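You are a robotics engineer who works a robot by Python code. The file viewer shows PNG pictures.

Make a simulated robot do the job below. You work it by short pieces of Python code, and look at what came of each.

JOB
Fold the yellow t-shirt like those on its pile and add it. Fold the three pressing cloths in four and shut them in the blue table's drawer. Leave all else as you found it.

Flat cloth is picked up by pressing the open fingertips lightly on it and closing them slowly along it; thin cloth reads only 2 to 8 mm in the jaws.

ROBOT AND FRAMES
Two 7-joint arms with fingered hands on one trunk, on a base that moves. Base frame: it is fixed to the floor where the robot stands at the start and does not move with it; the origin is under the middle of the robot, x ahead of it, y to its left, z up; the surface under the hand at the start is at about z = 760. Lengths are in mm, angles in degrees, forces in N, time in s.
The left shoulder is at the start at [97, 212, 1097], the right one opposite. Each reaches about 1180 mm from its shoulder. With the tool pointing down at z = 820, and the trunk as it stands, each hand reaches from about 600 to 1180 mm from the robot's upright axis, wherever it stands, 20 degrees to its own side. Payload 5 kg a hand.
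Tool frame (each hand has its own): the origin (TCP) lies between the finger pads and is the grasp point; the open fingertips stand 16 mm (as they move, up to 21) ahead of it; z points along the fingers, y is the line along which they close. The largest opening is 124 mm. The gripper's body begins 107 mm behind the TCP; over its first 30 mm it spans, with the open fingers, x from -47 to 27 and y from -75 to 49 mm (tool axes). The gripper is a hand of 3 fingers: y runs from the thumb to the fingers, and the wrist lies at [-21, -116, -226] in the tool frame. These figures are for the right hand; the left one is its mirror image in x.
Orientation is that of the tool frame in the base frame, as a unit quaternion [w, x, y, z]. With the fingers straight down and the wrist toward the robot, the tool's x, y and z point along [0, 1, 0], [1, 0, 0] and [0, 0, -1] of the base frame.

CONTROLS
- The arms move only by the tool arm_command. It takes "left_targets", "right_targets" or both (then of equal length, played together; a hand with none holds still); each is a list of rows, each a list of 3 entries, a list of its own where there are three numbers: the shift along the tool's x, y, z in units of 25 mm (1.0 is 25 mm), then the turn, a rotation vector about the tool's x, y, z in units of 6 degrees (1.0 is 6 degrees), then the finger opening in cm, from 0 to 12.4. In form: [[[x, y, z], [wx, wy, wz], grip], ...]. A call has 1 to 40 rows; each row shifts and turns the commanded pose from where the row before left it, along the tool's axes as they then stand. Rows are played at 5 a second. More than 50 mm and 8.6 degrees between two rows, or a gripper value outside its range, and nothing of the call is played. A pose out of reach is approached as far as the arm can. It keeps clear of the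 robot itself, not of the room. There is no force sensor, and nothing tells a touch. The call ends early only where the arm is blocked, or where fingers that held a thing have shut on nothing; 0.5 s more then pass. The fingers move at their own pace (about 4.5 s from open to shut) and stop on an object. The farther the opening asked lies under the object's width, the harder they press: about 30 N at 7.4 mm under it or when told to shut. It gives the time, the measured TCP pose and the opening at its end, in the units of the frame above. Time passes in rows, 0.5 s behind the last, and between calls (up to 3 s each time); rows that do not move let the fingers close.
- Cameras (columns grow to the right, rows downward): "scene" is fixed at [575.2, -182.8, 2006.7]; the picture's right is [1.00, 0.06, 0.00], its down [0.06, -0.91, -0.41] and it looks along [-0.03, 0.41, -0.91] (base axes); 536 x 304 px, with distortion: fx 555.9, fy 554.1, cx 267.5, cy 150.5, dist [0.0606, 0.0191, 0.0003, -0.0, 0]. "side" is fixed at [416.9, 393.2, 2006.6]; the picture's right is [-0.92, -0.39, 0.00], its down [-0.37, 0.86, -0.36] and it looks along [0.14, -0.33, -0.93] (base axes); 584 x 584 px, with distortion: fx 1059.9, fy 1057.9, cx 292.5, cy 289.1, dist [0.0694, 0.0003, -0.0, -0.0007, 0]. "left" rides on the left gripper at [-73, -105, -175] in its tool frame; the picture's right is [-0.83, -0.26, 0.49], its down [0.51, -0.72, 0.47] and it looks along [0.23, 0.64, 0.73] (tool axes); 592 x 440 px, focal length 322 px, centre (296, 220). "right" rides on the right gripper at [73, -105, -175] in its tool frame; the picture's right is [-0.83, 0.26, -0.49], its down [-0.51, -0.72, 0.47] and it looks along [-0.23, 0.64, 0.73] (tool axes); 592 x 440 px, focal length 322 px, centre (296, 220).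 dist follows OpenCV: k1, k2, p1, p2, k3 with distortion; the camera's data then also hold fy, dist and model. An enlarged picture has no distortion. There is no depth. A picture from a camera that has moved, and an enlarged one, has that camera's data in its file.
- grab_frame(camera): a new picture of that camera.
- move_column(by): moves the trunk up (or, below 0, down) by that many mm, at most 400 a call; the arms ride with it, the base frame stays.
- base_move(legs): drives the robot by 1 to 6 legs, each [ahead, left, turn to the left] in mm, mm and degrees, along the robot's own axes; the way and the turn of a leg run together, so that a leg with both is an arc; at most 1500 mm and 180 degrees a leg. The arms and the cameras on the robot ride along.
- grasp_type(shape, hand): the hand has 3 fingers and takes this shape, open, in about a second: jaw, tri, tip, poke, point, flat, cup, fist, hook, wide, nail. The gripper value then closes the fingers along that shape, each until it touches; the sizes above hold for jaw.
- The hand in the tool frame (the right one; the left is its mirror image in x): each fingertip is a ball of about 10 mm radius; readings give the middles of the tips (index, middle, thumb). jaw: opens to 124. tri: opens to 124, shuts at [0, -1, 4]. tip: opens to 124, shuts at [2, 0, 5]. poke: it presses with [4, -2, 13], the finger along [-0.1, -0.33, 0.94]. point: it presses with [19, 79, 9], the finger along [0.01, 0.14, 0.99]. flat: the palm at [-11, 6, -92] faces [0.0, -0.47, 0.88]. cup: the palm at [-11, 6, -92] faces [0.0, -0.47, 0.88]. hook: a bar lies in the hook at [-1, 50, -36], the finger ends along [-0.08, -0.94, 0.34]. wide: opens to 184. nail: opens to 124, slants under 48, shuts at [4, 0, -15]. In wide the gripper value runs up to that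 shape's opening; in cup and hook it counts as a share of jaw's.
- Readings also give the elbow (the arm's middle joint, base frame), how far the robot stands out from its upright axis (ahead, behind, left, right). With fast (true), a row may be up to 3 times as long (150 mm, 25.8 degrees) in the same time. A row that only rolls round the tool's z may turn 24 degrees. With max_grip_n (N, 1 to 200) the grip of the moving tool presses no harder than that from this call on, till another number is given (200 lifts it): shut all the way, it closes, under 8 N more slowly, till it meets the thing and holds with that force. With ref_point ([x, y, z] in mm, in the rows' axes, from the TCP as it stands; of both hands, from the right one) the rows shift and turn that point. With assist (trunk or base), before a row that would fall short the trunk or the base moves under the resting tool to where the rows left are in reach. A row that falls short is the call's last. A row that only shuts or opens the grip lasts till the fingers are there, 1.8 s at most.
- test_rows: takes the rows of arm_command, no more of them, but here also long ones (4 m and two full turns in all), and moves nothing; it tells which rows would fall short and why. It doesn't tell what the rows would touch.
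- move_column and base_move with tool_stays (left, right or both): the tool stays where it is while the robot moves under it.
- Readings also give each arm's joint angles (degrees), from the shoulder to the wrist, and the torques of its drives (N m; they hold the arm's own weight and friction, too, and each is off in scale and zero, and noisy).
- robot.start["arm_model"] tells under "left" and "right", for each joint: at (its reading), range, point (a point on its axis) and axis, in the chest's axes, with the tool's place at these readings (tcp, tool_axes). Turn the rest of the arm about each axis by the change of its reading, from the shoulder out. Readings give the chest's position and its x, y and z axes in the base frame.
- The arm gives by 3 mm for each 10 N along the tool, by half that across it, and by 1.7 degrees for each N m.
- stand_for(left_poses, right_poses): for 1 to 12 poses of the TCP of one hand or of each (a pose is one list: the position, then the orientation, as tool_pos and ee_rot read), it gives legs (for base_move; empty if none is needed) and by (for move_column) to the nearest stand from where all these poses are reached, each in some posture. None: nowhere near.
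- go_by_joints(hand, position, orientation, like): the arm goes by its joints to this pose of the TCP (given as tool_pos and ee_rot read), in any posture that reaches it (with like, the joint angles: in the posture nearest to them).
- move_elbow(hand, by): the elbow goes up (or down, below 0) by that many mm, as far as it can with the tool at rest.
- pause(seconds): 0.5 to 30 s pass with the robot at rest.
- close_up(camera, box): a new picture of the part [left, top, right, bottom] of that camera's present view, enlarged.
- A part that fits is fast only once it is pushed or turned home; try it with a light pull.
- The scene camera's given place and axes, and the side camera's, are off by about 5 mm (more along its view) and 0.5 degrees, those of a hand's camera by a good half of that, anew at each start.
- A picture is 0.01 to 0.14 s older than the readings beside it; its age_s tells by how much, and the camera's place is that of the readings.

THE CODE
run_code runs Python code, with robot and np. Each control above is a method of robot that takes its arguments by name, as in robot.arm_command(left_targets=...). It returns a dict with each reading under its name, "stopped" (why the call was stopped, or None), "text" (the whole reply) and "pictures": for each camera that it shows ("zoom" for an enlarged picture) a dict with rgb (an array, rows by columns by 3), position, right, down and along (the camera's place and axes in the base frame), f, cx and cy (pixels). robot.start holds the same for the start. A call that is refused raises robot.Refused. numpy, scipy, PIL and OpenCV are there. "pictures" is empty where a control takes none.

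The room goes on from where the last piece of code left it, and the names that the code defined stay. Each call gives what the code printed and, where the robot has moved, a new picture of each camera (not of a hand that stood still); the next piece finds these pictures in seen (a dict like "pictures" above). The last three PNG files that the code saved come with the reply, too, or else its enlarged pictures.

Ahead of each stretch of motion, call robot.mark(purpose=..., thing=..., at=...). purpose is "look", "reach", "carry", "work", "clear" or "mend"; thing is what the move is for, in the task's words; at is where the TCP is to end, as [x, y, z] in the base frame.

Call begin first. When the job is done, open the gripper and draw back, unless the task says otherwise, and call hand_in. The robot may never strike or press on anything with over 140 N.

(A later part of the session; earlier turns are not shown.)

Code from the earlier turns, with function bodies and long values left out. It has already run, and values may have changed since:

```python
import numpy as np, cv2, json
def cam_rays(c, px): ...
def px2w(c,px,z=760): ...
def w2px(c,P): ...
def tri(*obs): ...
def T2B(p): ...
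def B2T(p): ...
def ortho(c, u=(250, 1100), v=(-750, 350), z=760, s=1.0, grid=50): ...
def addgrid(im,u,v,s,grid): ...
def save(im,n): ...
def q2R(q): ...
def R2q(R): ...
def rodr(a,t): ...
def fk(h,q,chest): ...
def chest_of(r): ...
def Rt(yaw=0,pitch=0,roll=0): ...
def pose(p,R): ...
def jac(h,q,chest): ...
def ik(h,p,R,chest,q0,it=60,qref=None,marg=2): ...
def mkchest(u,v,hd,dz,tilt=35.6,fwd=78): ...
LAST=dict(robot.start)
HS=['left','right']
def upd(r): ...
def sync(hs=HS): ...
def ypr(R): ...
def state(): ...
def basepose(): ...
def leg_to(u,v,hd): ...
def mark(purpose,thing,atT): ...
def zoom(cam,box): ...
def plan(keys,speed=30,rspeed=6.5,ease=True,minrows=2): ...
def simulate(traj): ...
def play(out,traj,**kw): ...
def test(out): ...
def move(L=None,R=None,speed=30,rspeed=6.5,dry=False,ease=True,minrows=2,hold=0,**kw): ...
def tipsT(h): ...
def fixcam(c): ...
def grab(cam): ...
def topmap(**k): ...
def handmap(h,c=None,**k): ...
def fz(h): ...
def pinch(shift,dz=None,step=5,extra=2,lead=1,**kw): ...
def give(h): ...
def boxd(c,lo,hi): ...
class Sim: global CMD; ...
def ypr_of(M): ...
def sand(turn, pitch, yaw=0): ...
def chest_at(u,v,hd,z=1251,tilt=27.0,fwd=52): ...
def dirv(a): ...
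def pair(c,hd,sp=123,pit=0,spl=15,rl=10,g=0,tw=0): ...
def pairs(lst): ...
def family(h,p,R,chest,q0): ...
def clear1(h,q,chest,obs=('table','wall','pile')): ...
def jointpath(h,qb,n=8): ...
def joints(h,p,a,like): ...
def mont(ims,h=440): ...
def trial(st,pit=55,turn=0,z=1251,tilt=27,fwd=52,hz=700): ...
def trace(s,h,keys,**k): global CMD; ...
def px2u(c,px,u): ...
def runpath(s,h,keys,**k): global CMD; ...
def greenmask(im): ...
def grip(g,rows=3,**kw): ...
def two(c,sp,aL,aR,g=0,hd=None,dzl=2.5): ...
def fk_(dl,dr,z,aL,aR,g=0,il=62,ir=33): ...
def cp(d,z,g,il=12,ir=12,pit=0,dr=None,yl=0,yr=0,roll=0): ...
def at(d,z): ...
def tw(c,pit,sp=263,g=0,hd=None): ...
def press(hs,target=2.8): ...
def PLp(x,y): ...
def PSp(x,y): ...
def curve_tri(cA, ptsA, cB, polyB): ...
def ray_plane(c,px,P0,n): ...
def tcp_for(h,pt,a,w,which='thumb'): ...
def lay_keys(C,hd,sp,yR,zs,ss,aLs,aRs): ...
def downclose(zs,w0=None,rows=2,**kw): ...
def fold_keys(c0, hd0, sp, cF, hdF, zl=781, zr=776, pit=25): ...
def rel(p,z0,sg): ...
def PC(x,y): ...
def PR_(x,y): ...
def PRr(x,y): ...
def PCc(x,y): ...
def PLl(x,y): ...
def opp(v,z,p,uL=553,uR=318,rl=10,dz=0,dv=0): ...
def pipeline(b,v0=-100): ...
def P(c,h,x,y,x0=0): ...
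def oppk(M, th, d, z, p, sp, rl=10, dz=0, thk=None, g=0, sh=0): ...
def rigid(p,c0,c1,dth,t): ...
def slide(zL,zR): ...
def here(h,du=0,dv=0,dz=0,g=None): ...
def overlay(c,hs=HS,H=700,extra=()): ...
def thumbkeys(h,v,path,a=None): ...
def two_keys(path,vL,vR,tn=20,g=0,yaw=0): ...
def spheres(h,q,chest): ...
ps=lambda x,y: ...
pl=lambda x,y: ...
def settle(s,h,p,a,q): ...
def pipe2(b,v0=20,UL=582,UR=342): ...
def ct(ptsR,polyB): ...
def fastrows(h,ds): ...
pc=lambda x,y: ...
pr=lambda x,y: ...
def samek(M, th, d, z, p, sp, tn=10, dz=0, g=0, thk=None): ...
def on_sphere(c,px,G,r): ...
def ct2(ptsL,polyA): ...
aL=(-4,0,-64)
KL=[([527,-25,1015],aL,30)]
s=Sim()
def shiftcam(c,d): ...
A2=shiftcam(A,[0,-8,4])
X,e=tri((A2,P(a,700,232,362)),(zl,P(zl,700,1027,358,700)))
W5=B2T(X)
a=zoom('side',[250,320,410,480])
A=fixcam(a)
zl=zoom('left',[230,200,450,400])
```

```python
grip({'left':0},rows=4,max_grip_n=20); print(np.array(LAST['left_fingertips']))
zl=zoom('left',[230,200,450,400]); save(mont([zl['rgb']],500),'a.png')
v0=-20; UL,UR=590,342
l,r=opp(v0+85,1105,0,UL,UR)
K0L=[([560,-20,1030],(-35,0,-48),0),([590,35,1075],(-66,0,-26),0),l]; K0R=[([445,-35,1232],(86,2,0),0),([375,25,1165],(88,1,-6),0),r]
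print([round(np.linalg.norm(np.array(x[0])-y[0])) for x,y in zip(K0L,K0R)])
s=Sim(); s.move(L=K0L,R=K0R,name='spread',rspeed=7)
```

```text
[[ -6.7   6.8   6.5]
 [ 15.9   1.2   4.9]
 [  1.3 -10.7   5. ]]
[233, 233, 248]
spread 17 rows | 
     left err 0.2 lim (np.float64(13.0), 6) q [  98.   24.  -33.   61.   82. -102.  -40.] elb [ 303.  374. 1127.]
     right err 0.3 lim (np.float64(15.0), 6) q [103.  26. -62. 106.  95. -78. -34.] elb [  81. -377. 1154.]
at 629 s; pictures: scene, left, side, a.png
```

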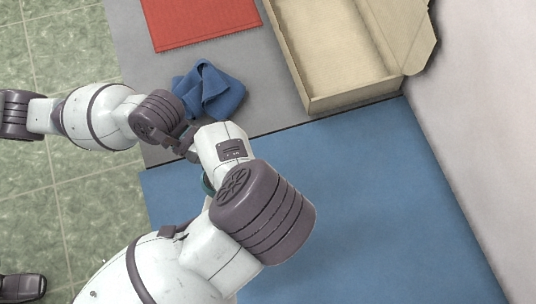

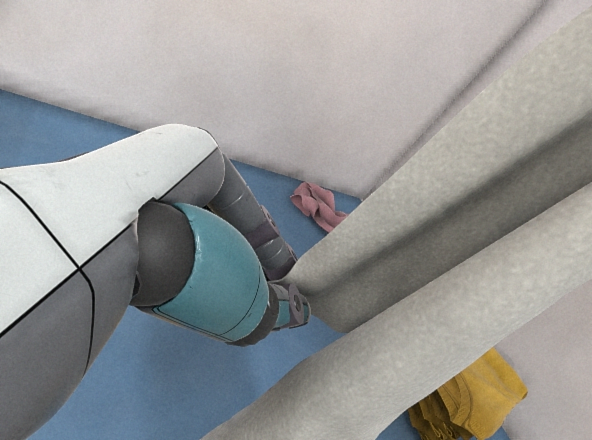

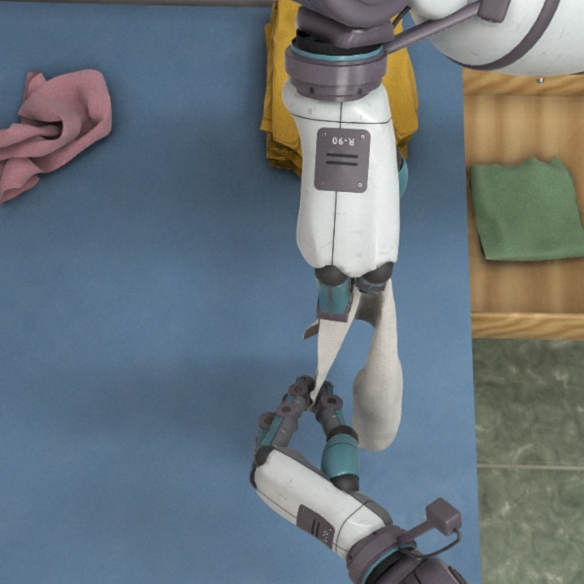

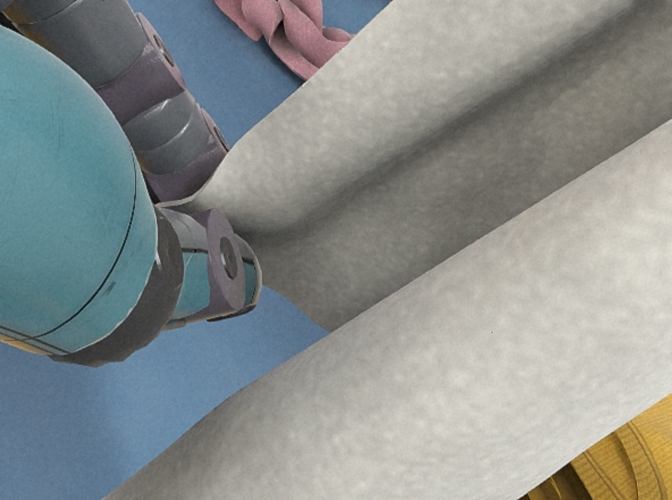

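```python
UL,UR=588,344
l,r=opp(v0+85,1105,0,UL,UR); K0L[-1]=l; K0R[-1]=r
mark('work','white pressing cloth',l[0])
move(L=K0L,R=K0R,rspeed=7); state(); print([ (h,(np.array(LAST[h+'_fingertips']))) for h in HS])
```

```text
left T [ 587.2   65.1 1104.9] ypr [-90.1   0.2 -10. ] err [-0.8  0.1 -0.1] w 0.0 elb [ 301.5  373.2 1123.1] tipz [1089.2 1089.  1090.1]
    q [  97.3   23.6  -31.7   62.    81.5 -102.3  -40.1] tq [54.   4.9 13.1  9.1  0.9  0.7  0.1]
right T [ 343.8   66.3 1105.2] ypr [ 90.1   0.1 -10.3] err [-0.2  1.3  0.2] w 0.0 elb [  80.9 -375.3 1153.8] tipz [1090.7 1094.5 1091.9]
    q [103.1  26.3 -61.9 105.6  95.  -77.5 -34.1] tq [44.8 -0.5 16.9  1.1  0.8  1.3  0. ]
[('left', array([[ -3.8,   5.7,   6.5],
       [ 14.3,   1.4,   3.5],
       [  3.2, -10. ,   4.3]])), ('right', array([[  4.7,   0.7,   3.7],
       [-15. ,   3.2,   3.4],
       [ -3.9, -12.1,   4. ]]))]
at 634 s; pictures: scene, right, left, side
```

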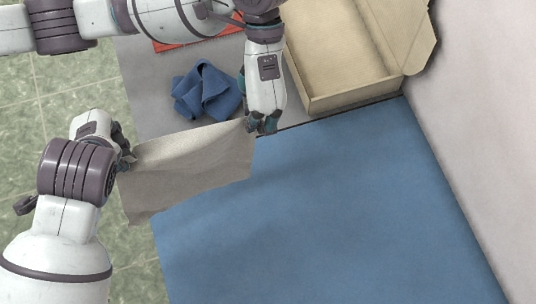

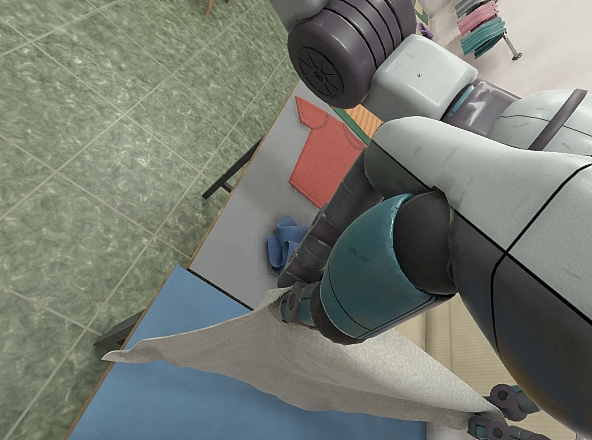

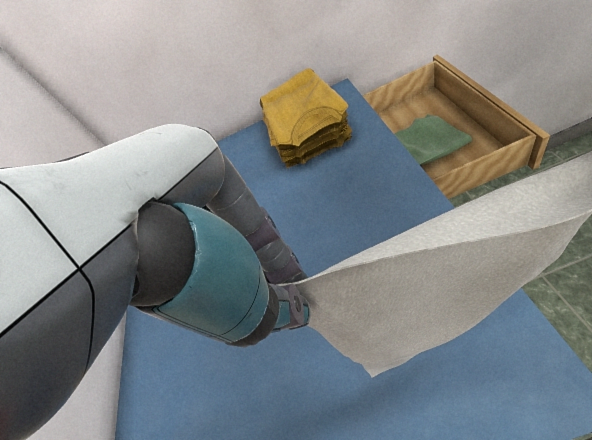

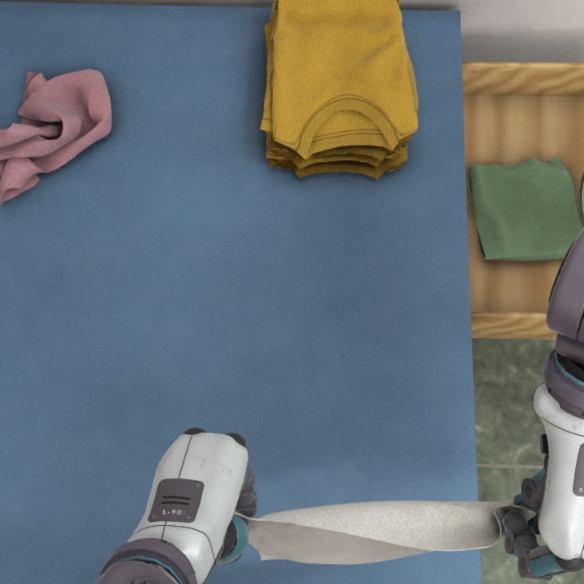

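```python
zg=zoom('left',[385,100,485,175]); b=zoom('scene',[100,110,290,240]); B=fixcam(b); zr=zoom('right',[80,270,300,430]); zl=zoom('left',[280,240,500,400])
save(mont([b['rgb'],zg['rgb']],560),'a.png'); save(mont([zr['rgb'],zl['rgb']],560),'b.png')
```

```text
at 636 s; pictures: a.png, b.png
```

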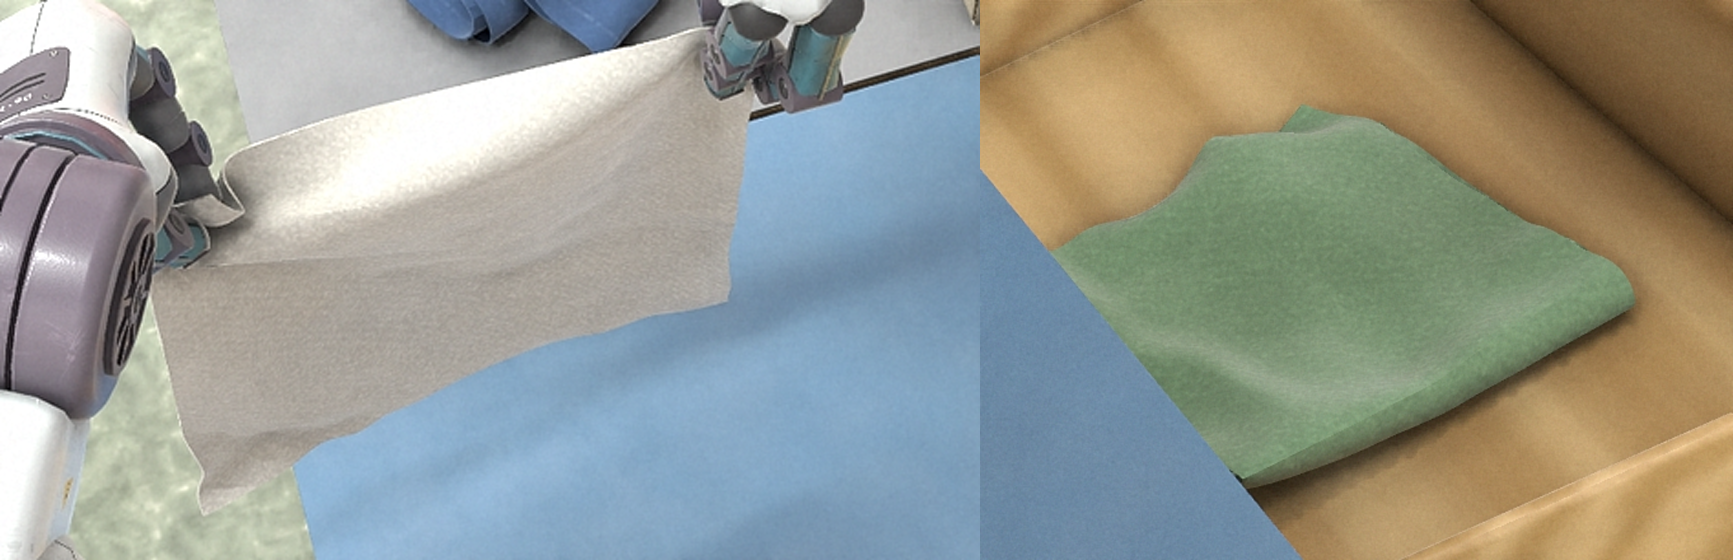

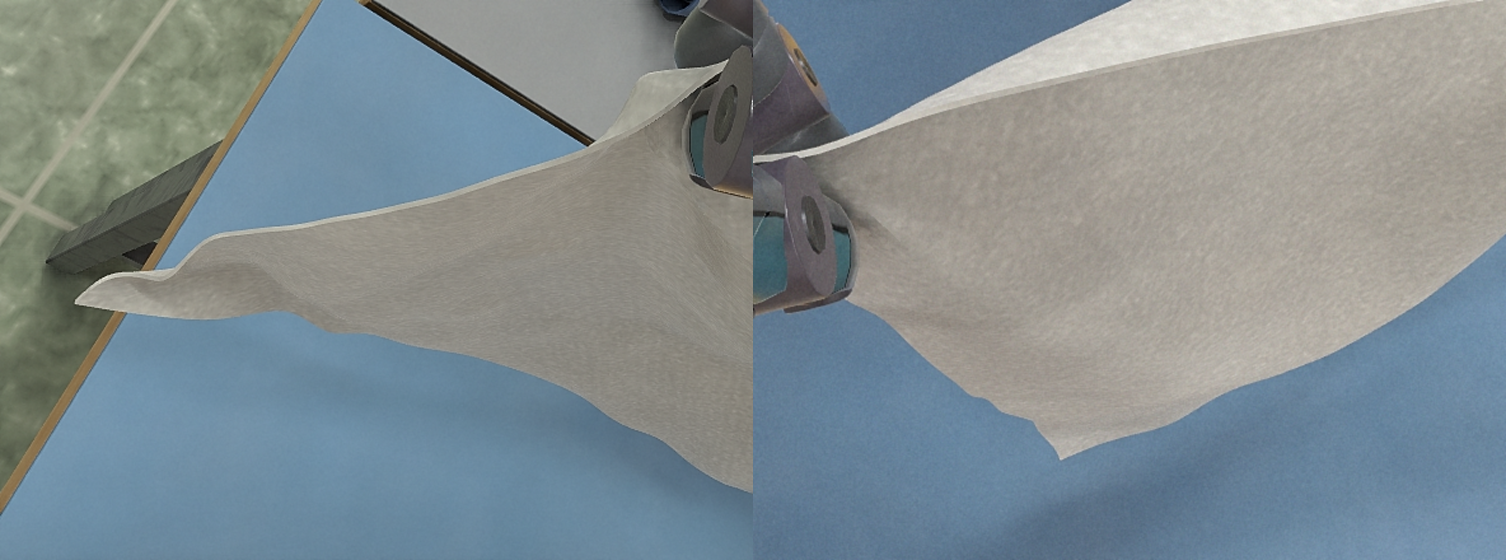

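```python
w1=int(zr['rgb'].shape[1]*560/zr['rgb'].shape[0])
X,e=tri((B,P(b,560,203,514)),(zr,P(zr,560,75,303))); N_=B2T(X); print('near',N_,e)
X,e=tri((B,P(b,560,727,301)),(zl,P(zl,560,1061,461,w1))); F_=B2T(X); print('far',F_,e,np.linalg.norm(N_-F_))
```

```text
near [296.2  21.1 874.1] [2.5, 2.5]
far [581.4  69.4 823.7] [3.2, 3.2] 293.67915517212697
at 636 s; pictures: none, as the robot has not moved
```

```python
UL,UR=578,332
KL,KR=pairs([opp(v0+v,z-dz,p,UL,UR,dz=dz) for v,z,p,dz in [(72,1062,0,13),(36,1026,2,14),(-28,988,4,14),(-94,953,6,14),(-146,922,8,14),(-182,900,8,13)]])
s=Sim(); s.move(L=KL,R=KR,name='drag')
mark('work','white pressing cloth',KL[-1][0])
move(L=KL,R=KR,speed=24); state()
b=zoom('scene',[130,180,320,304]); B=fixcam(b); a=zoom('side',[230,290,530,560]); A=fixcam(a)
save(np.hstack([ortho(B,(270,650),(-240,40),763,2.5,20),ortho(A,(270,650),(-240,40),763,2.5,20)]),'a.png')
```

```text
drag 15 rows | 
     left err 0.3 lim (np.float64(13.0), 6) q [ 93.   1. -36.  37.  75. -76. -52.] elb [ 267.  190. 1078.]
     right err 0.2 lim (np.float64(35.0), 4) q [ 87.  48. -65. 101.  92. -72. -64.] elb [ -84. -483. 1086.]
left T [ 577.3 -201.4  900.9] ypr [-89.9   8.2  -9.9] err [-0.7  0.6  0.9] w 0.0 elb [ 267.   192.  1073.9] tipz [886.  885.2 884. ]
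    q [ 92.8   1.3 -35.4  37.6  74.  -76.6 -51.7] tq [56.3  0.5  8.9 11.2  1.   0.7  0.2]
right T [ 332.7 -200.9  873.5] ypr [ 90.   -8.1 -10.3] err [ 0.7  1.1 -0.5] w 0.0 elb [ -84.5 -482.8 1084.1] tipz [859.  862.4 862. ]
    q [ 87.   47.9 -65.1 100.9  91.7 -72.3 -63.9] tq [40.3  7.1 16.6  4.2  0.8  0.7  0.1]
at 640 s; pictures: scene, right, left, side, a.png
```

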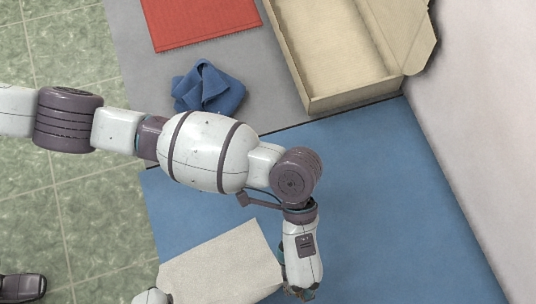

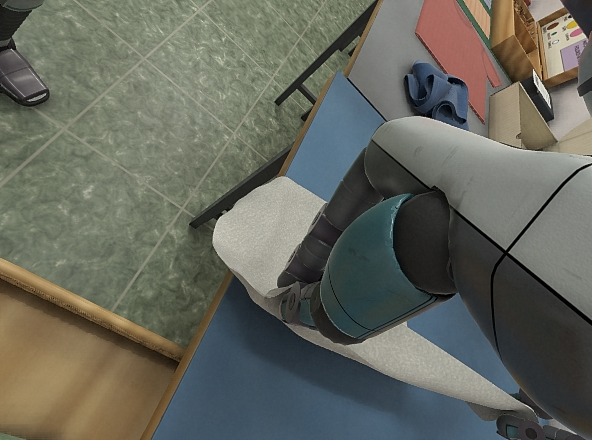

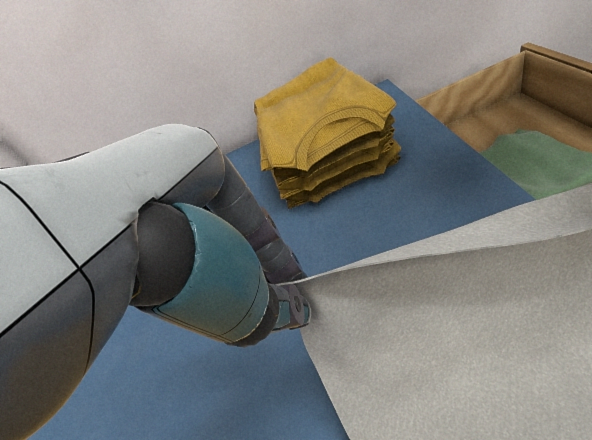

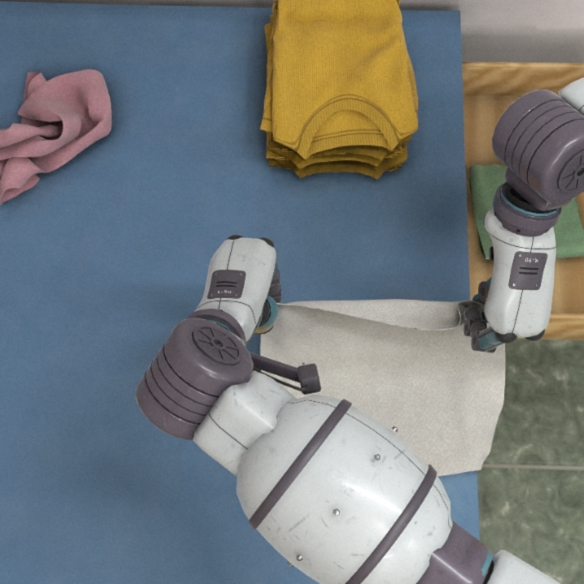

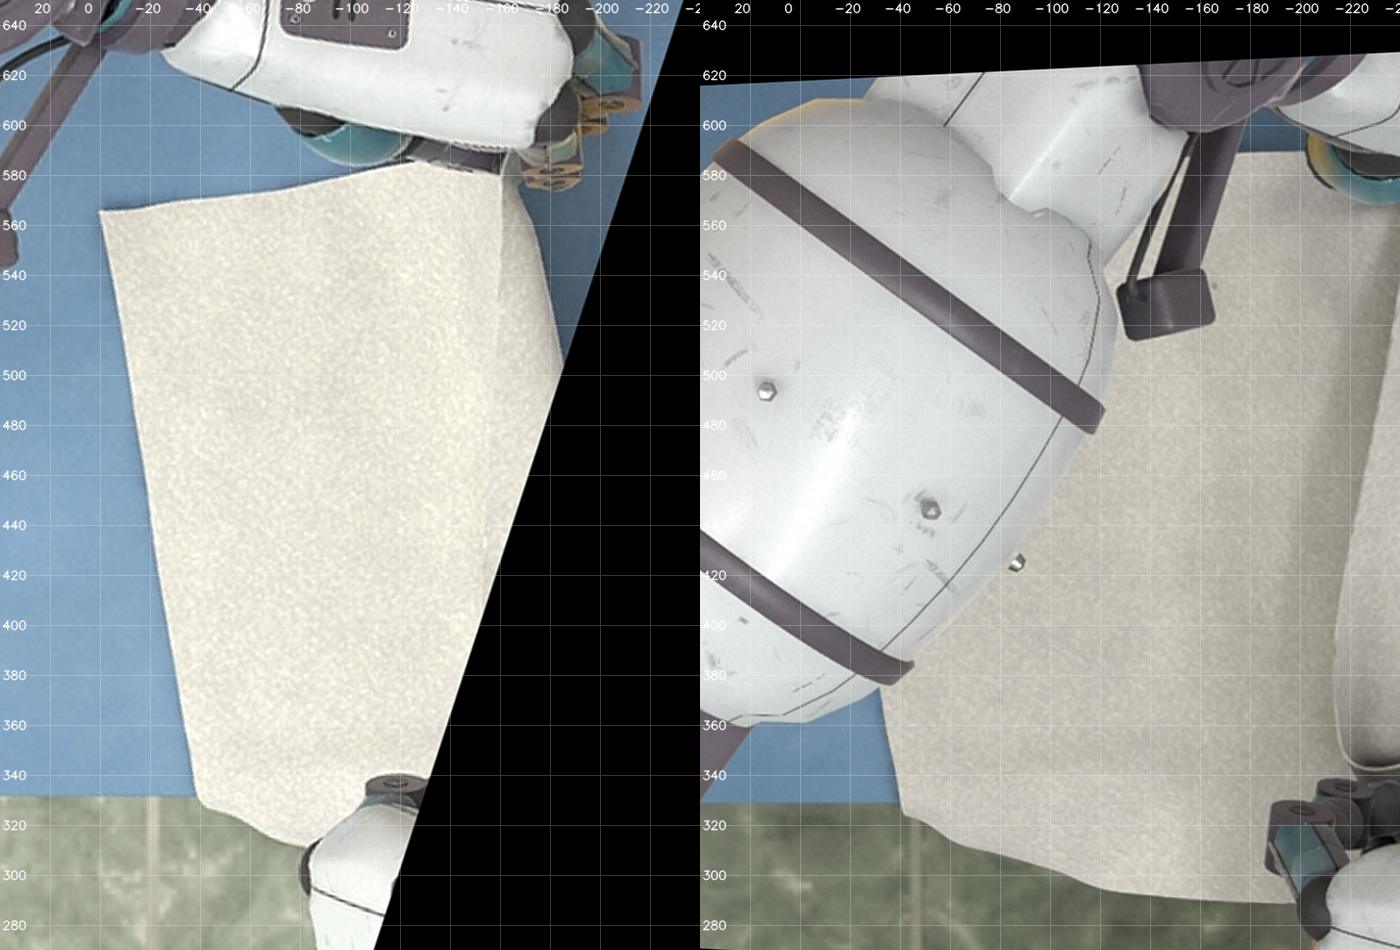

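```python
M=np.array([421.5,-23.5]); th=9.2
def ek(s_,d,z,yaw,p,rl,g=0):
    t=np.radians(th); return (list(M+s_*np.array([np.cos(t),np.sin(t)])+d*np.array([-np.sin(t),np.cos(t)]))+[z],(yaw,p,rl),g)
K2L=[ek(126,d,z,-90+k,p,-10) for d,z,p,k in [(-178,888,8,3),(-140,880,9,6),(-98,864,12,8),(-58,834,17,9),(-33,805,22,9),(-18,790,25,9)]]
K2R=[ek(-120,d,z,90+k,-p,-10) for d,z,p,k in [(-152,850,8,3),(-130,839,10,6),(-105,827,14,8),(-82,808,20,9),(-68,794,26,9),(-60,785,30,9)]]
s=Sim(); s.move(L=K2L,R=K2R,name='over')
move(L=K2L,R=K2R,speed=22); state()
b=zoom('scene',[130,180,320,304]); B=fixcam(b); a=zoom('side',[230,290,530,560]); A=fixcam(a)
save(np.hstack([ortho(B,(270,650),(-240,40),763,2.5,20),ortho(A,(270,650),(-240,40),763,2.5,20)]),'a.png')
zl=zoom('left',[230,170,592,400]); zr=zoom('right',[200,220,540,440]); save(mont([zl['rgb'],zr['rgb']],520),'b.png')
```

```text
over 9 rows | l-table:29(mcp,8), l-bluecloth:32(fore,8)
     left err 0.1 lim (np.float64(26.0), 2) q [ 64.  20. -23.  69.  84. -66. -54.] elb [172. 385. 901.]
     right err 0.2 lim (np.float64(37.0), 4) q [ 88.  36. -79. 107.  64. -78. -48.] elb [ -10. -421. 1050.]
left T [548.2 -20.9 790.4] ypr [-80.7  24.8  -9.9] err [-0.5  0.2  0.4] w 0.0 elb [171.7 387.9 901.9] tipz [777.6 775.4 772.1]
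    q [ 64.2  20.1 -23.2  69.2  83.7 -65.5 -53.1] tq [45.1  8.4 12.1 11.1  1.2  0.8  0.2]
right T [ 313.3 -100.9  785.5] ypr [ 99.  -29.9 -10.1] err [0.7 1.  0.5] w 0.0 elb [ -10.1 -419.9 1049.1] tipz [771.2 773.7 778.7]
    q [ 87.6  35.8 -78.7 106.8  64.  -78.3 -47.7] tq [39.3  3.8 16.2  4.7  0.3  0.5  0. ]
at 643 s; pictures: scene, right, left, side, a.png, b.png
```

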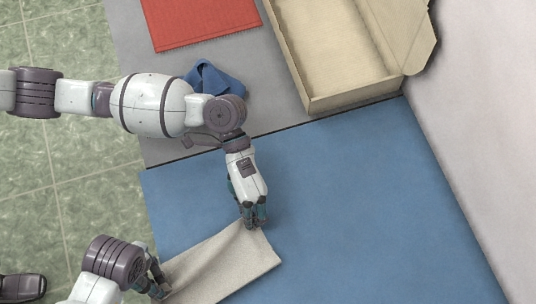

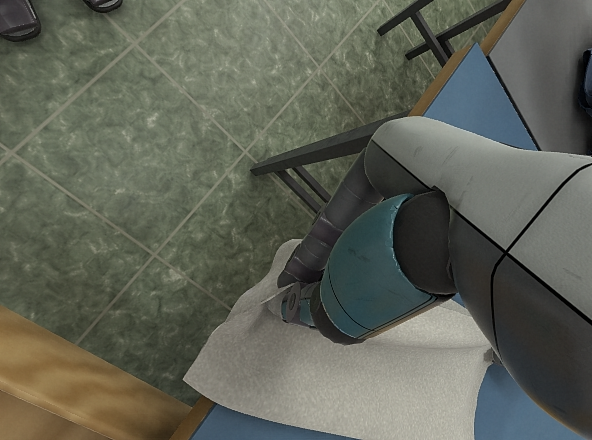

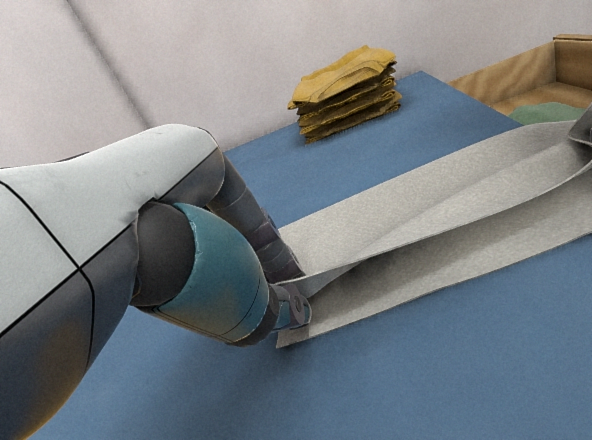

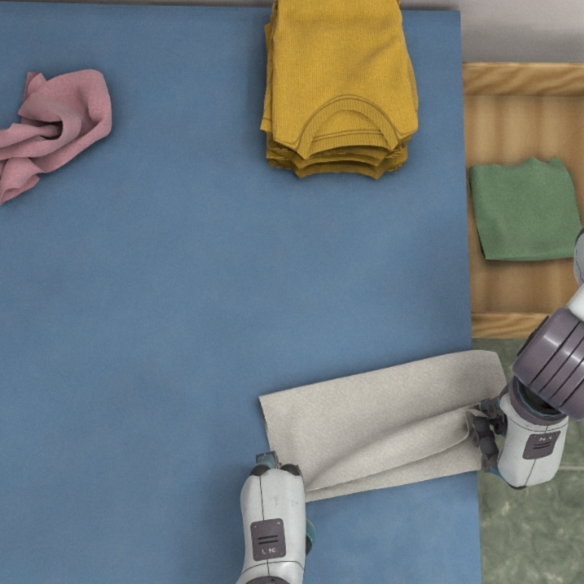

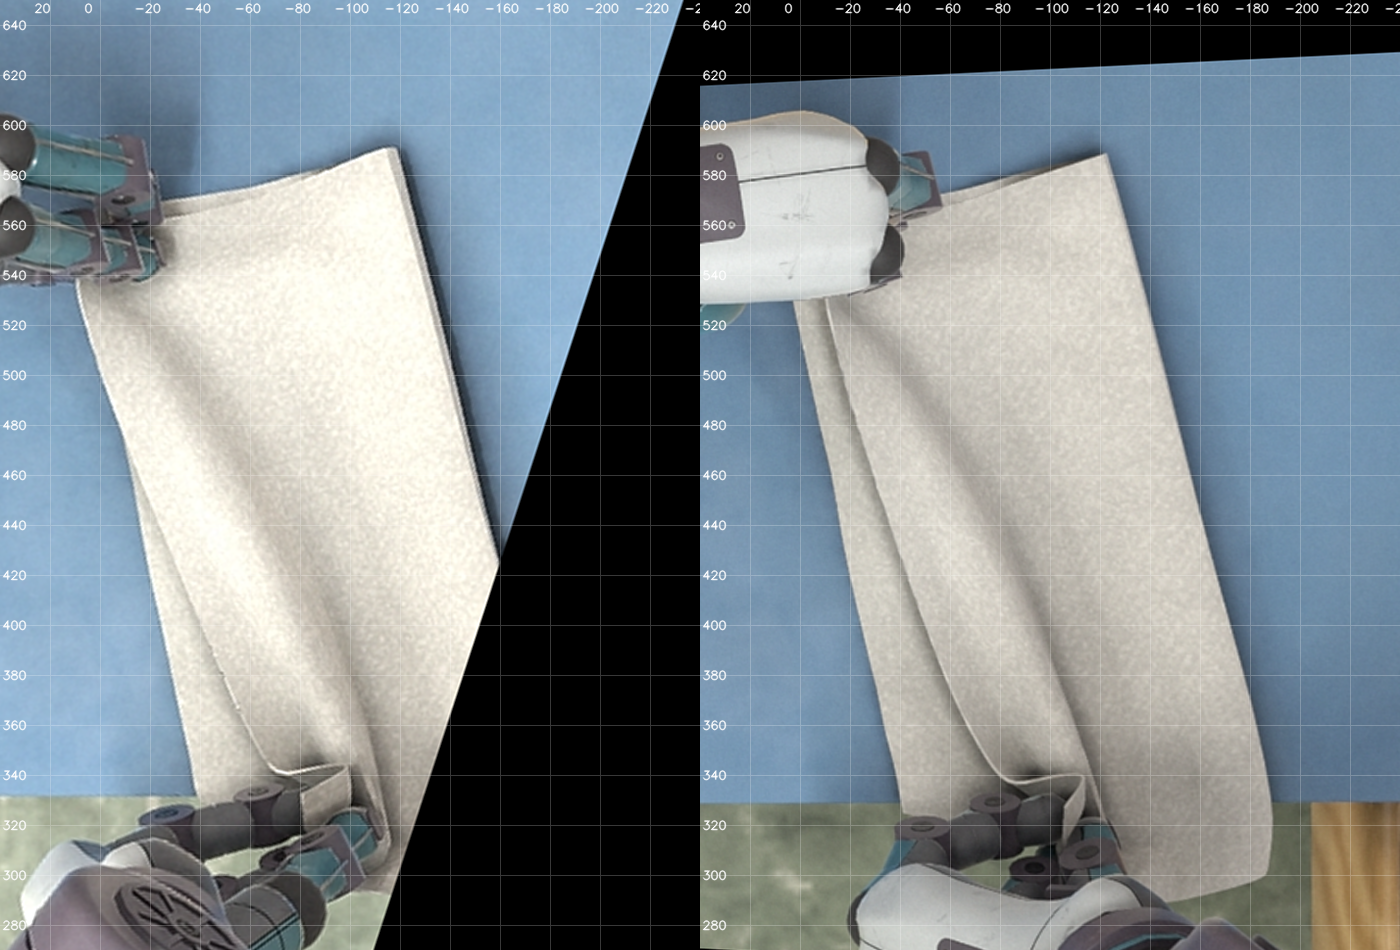

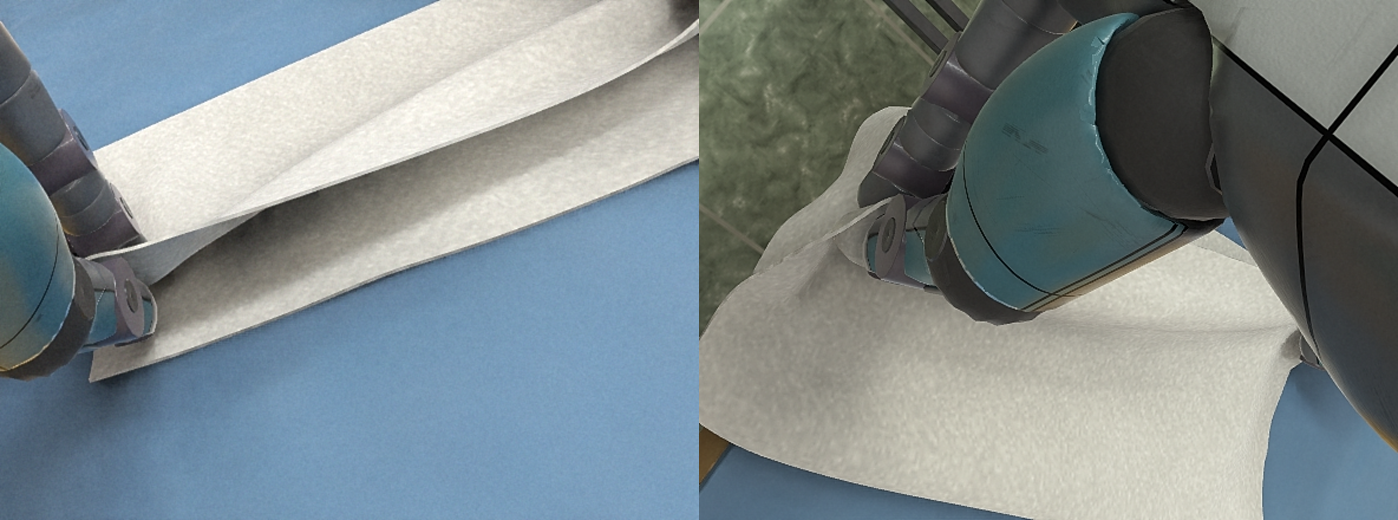

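```python
RL=[ek(126,-19,798,-81,25,-10,32),ek(126,12,806,-80,20,-9,32),ek(126,30,830,-74,12,-8,40)]
RR=[ek(-120,-59,791,99,-30,-10,34),ek(-122,-25,792,98,-24,-9,34),ek(-126,15,802,94,-14,-6,40)]
s=Sim(); s.move(L=RL,R=RR,name='rel',speed=[1.5,11,13])
mark('clear','white pressing cloth',RL[-1][0])
move(L=RL,R=RR,speed=[1.5,11,13]); state()
b=zoom('scene',[130,180,320,304]); B=fixcam(b); a=zoom('side',[230,290,530,560]); A=fixcam(a)
save(np.hstack([ortho(B,(270,650),(-240,40),763,2.5,20),ortho(A,(270,650),(-240,40),763,2.5,20)]),'a.png')
```

```text
rel 14 rows | l-table:30(mcp,0), l-bluecloth:32(fore,0)
     left err 0.2 lim (np.float64(43.0), 2) q [ 66.  27. -28.  80.  73. -70. -35.] elb [184. 435. 927.]
     right err 0.3 lim (np.float64(36.0), 6) q [ 84.  34. -73. 107.  76. -74. -46.] elb [ -11. -408. 1029.]
left T [539.6  26.4 830.6] ypr [-73.9  12.2  -8. ] err [-1.5  0.1  0.6] w 40.5 elb [184.4 439.  927. ] tipz [822.7 820.2 811.5]
    q [ 66.3  27.1 -28.2  80.5  73.5 -69.2 -34.4] tq [43.4  9.  14.5  9.2  1.   1.1  0.1]
right T [295.6 -28.7 801.3] ypr [ 94.  -14.3  -6.1] err [ 0.9  0.1 -0.7] w 39.0 elb [  -8.4 -407.7 1029.9] tipz [778.8 781.  795.7]
    q [ 84.9  34.1 -73.8 106.5  75.7 -74.  -45.6] tq [38.3  3.1 16.3  6.6  0.7  0.9  0. ]
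at 647 s; pictures: scene, right, left, side, a.png
```

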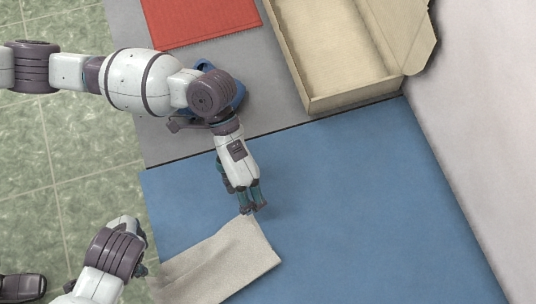

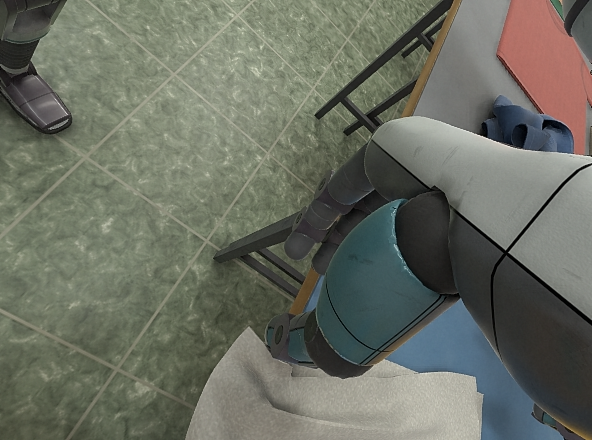

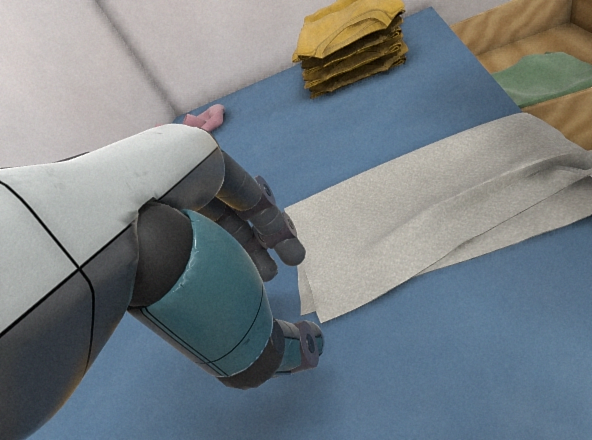

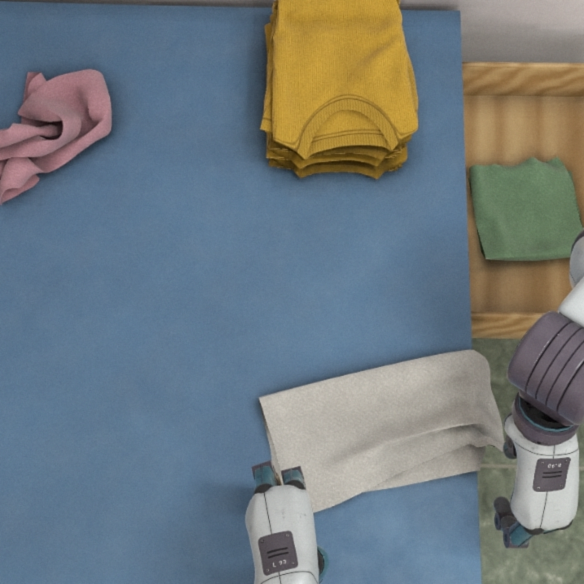

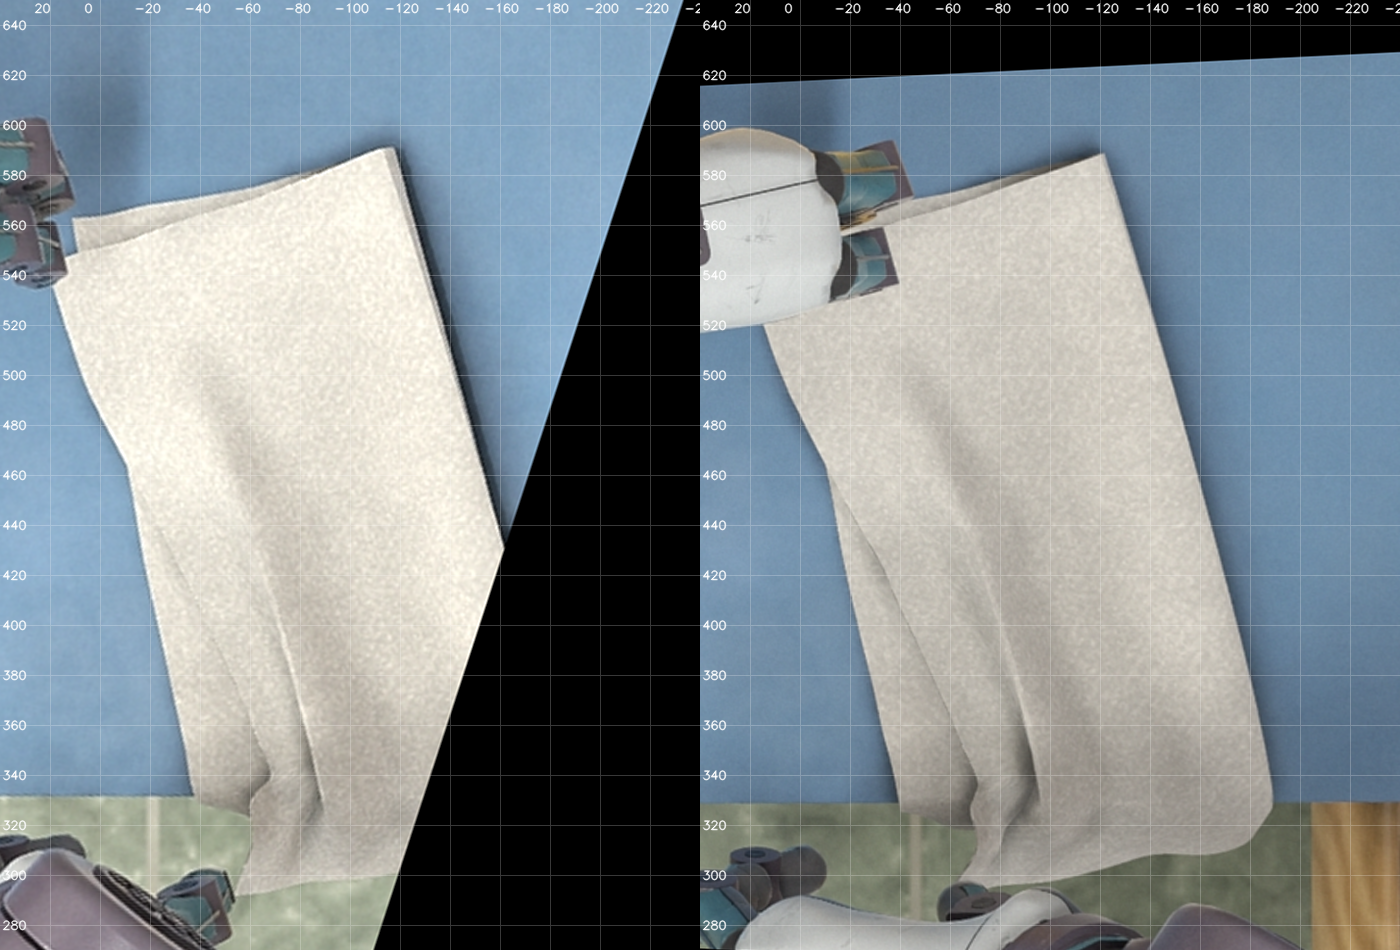

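```python
pL=(482,-102); yL=-76
DL=[([510,-45,828],(-75,4,-5),40),([484,-98,800],(yL,-1,-4),40),(list(pL)+[783],(yL,-1,-4),40)]
aB=(92,-12,0)
DR=[([325,-80,825],(92,-12,-2),14),([358,-152,806],aB,14),([358,-152,780.5],aB,14)]
s=Sim(); s.move(L=DL,R=DR,name='down'); s.move(R=[([335+0,-45,780.5],aB,14)],name='brush')
mark('work','white pressing cloth',[345,-30,780])
move(L=DL,R=DR,speed=[26,24,10],hold=1); press(['left'],target=1.8); state(); print(tipsT('right'))
zl=zoom('left',[300,150,592,400]); zr=zoom('right',[170,170,420,400]); save(mont([zl['rgb'],zr['rgb']],560),'b.png')
```

```text
down 8 rows | l-table:51(mcp,7), r-table:58(mcp,7)
     left err 0.1 lim (np.float64(40.0), 2) q [ 72.  17. -42.  78.  58. -72. -24.] elb [204. 344. 931.]
     right err 0.2 lim (np.float64(36.0), 6) q [ 86.  36. -70.  88.  88. -78. -63.] elb [ -13. -419. 1044.]
brush 6 rows | l-table:51(mcp,0), r-table:58(mcp,3), L-R:18(cam/hand,5)
     right err 0.2 lim (np.float64(38.0), 6) q [ 85.  31. -73.  95.  83. -76. -51.] elb [  12. -387. 1028.]
  give {'left': 0.2}
  give {'left': 1.2}
left T [ 481.6 -102.3  781.6] ypr [-76.1  -0.8  -4.1] err [-0.4 -0.3  1.2] w 40.5 elb [202.5 343.6 929.9] tipz [766.5 765.5 769.3]
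    q [ 71.2  16.9 -41.3  77.8  57.7 -72.  -24. ] tq [43.5  3.3 13.   9.2  0.4  0.9  0.2]
right T [ 358.9 -151.6  780.1] ypr [ 92.1 -12.1  -0.4] err [ 0.9  0.4 -0.4] w 14.1 elb [ -13.7 -418.7 1042.9] tipz [762.4 762.3 769.5]
    q [ 85.9  35.6 -70.1  87.9  87.2 -77.5 -63.4] tq [43.8  4.4 15.4  5.8  1.   0.5  0. ]
[[ 349.  -138.1  772.4]
 [ 372.8 -136.5  772.3]
 [ 359.6 -169.2  779.5]]
at 650 s; pictures: scene, right, left, side, b.png
```

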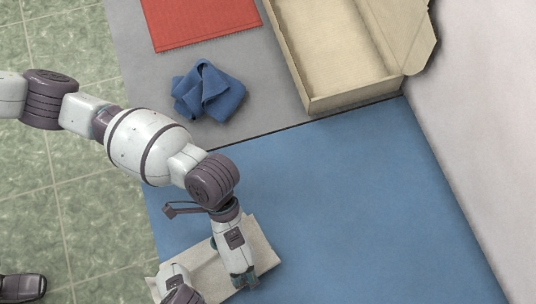

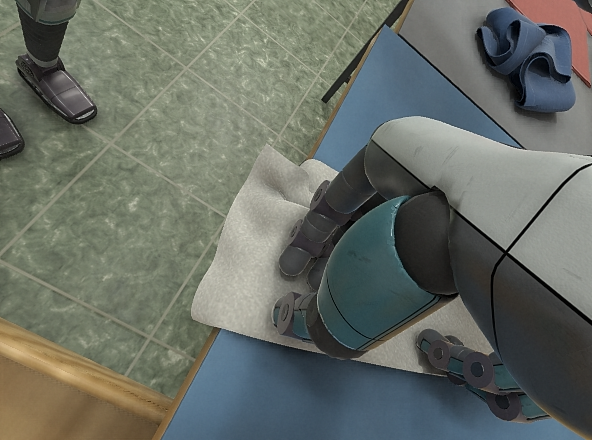

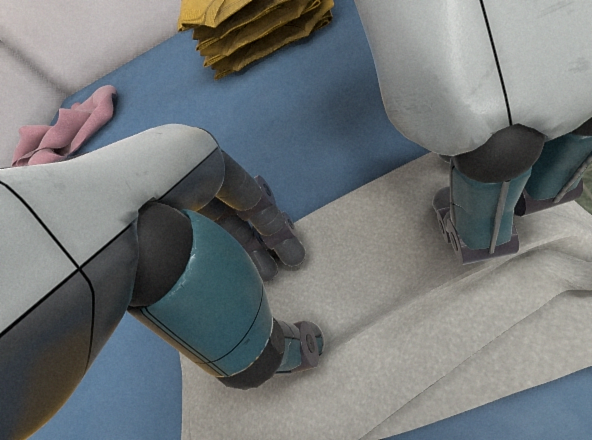

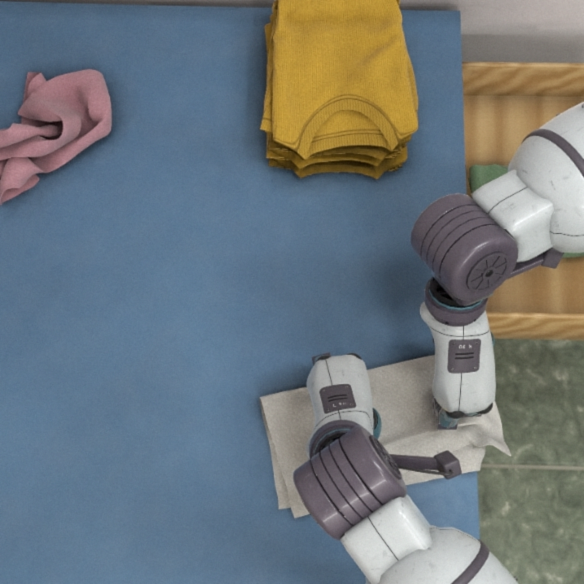

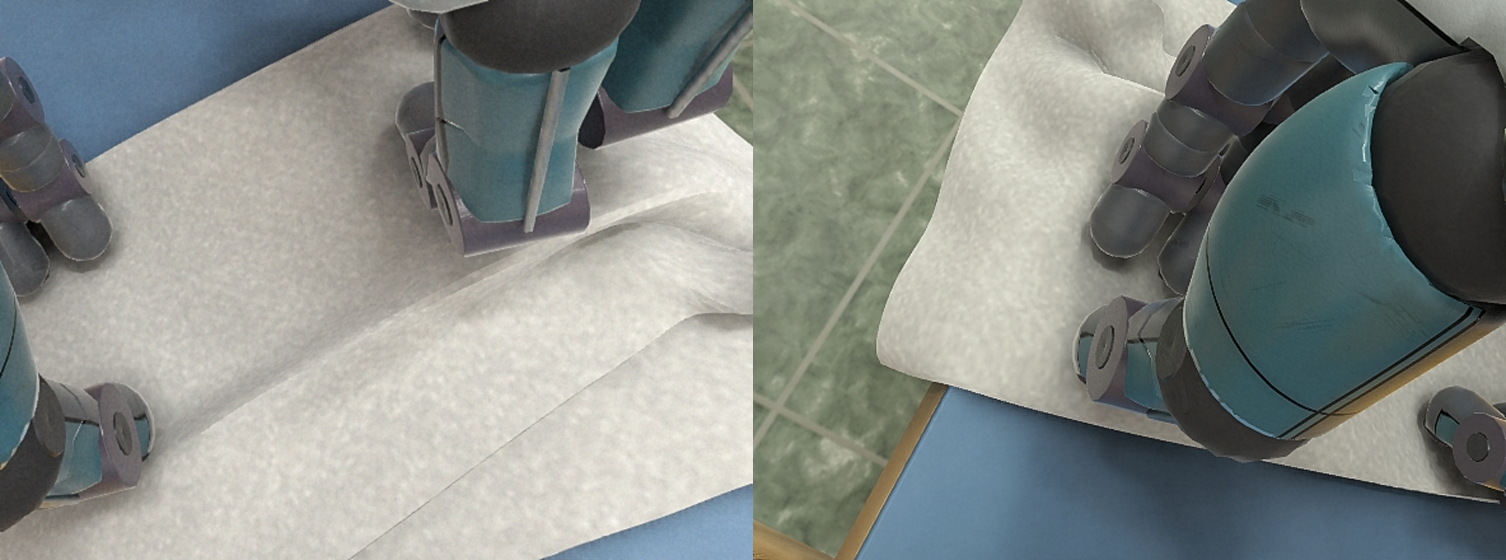

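```python
KR=[([347,-58,780.5],aB,14)]
s=Sim(); s.move(R=KR,name='brush',speed=12)
move(R=KR,speed=12); state()
b=zoom('scene',[130,180,320,304]); B=fixcam(b); a=zoom('side',[330,300,560,530]); A=fixcam(a)
zl=zoom('left',[330,150,592,400]); zr=zoom('right',[170,200,420,440]); save(mont([zl['rgb'],zr['rgb']],560),'b.png'); save(mont([a['rgb'],b['rgb']],560),'a.png')
```

```text
brush 10 rows | l-table:48(mcp,0), r-table:58(mcp,9), L-R:19(cam/hand,9)
     right err 0.1 lim (np.float64(37.0), 6) q [ 86.  30. -72.  92.  83. -76. -54.] elb [  14. -386. 1029.]
left T [ 481.3 -102.1  781.8] ypr [-76.1  -0.8  -4.1] err [-0.7 -0.1  1.4] w 40.2 elb [202.3 343.6 928.1] tipz [766.7 765.7 769.5]
    q [ 71.3  17.  -41.2  78.1  57.7 -72.1 -23.9] tq [43.4  3.3 12.9  9.4  0.4  0.8  0.1]
right T [347.7 -57.8 780.7] ypr [ 92.1 -12.1  -0.4] err [0.7 0.2 0.2] w 14.1 elb [  14.1 -386.6 1028.9] tipz [763.  762.9 770.1]
    q [ 85.8  30.5 -72.3  92.4  83.2 -76.1 -53.7] tq [43.   2.4 16.1  6.1  1.1  0.7  0. ]
at 653 s; pictures: scene, right, side, b.png, a.png
```

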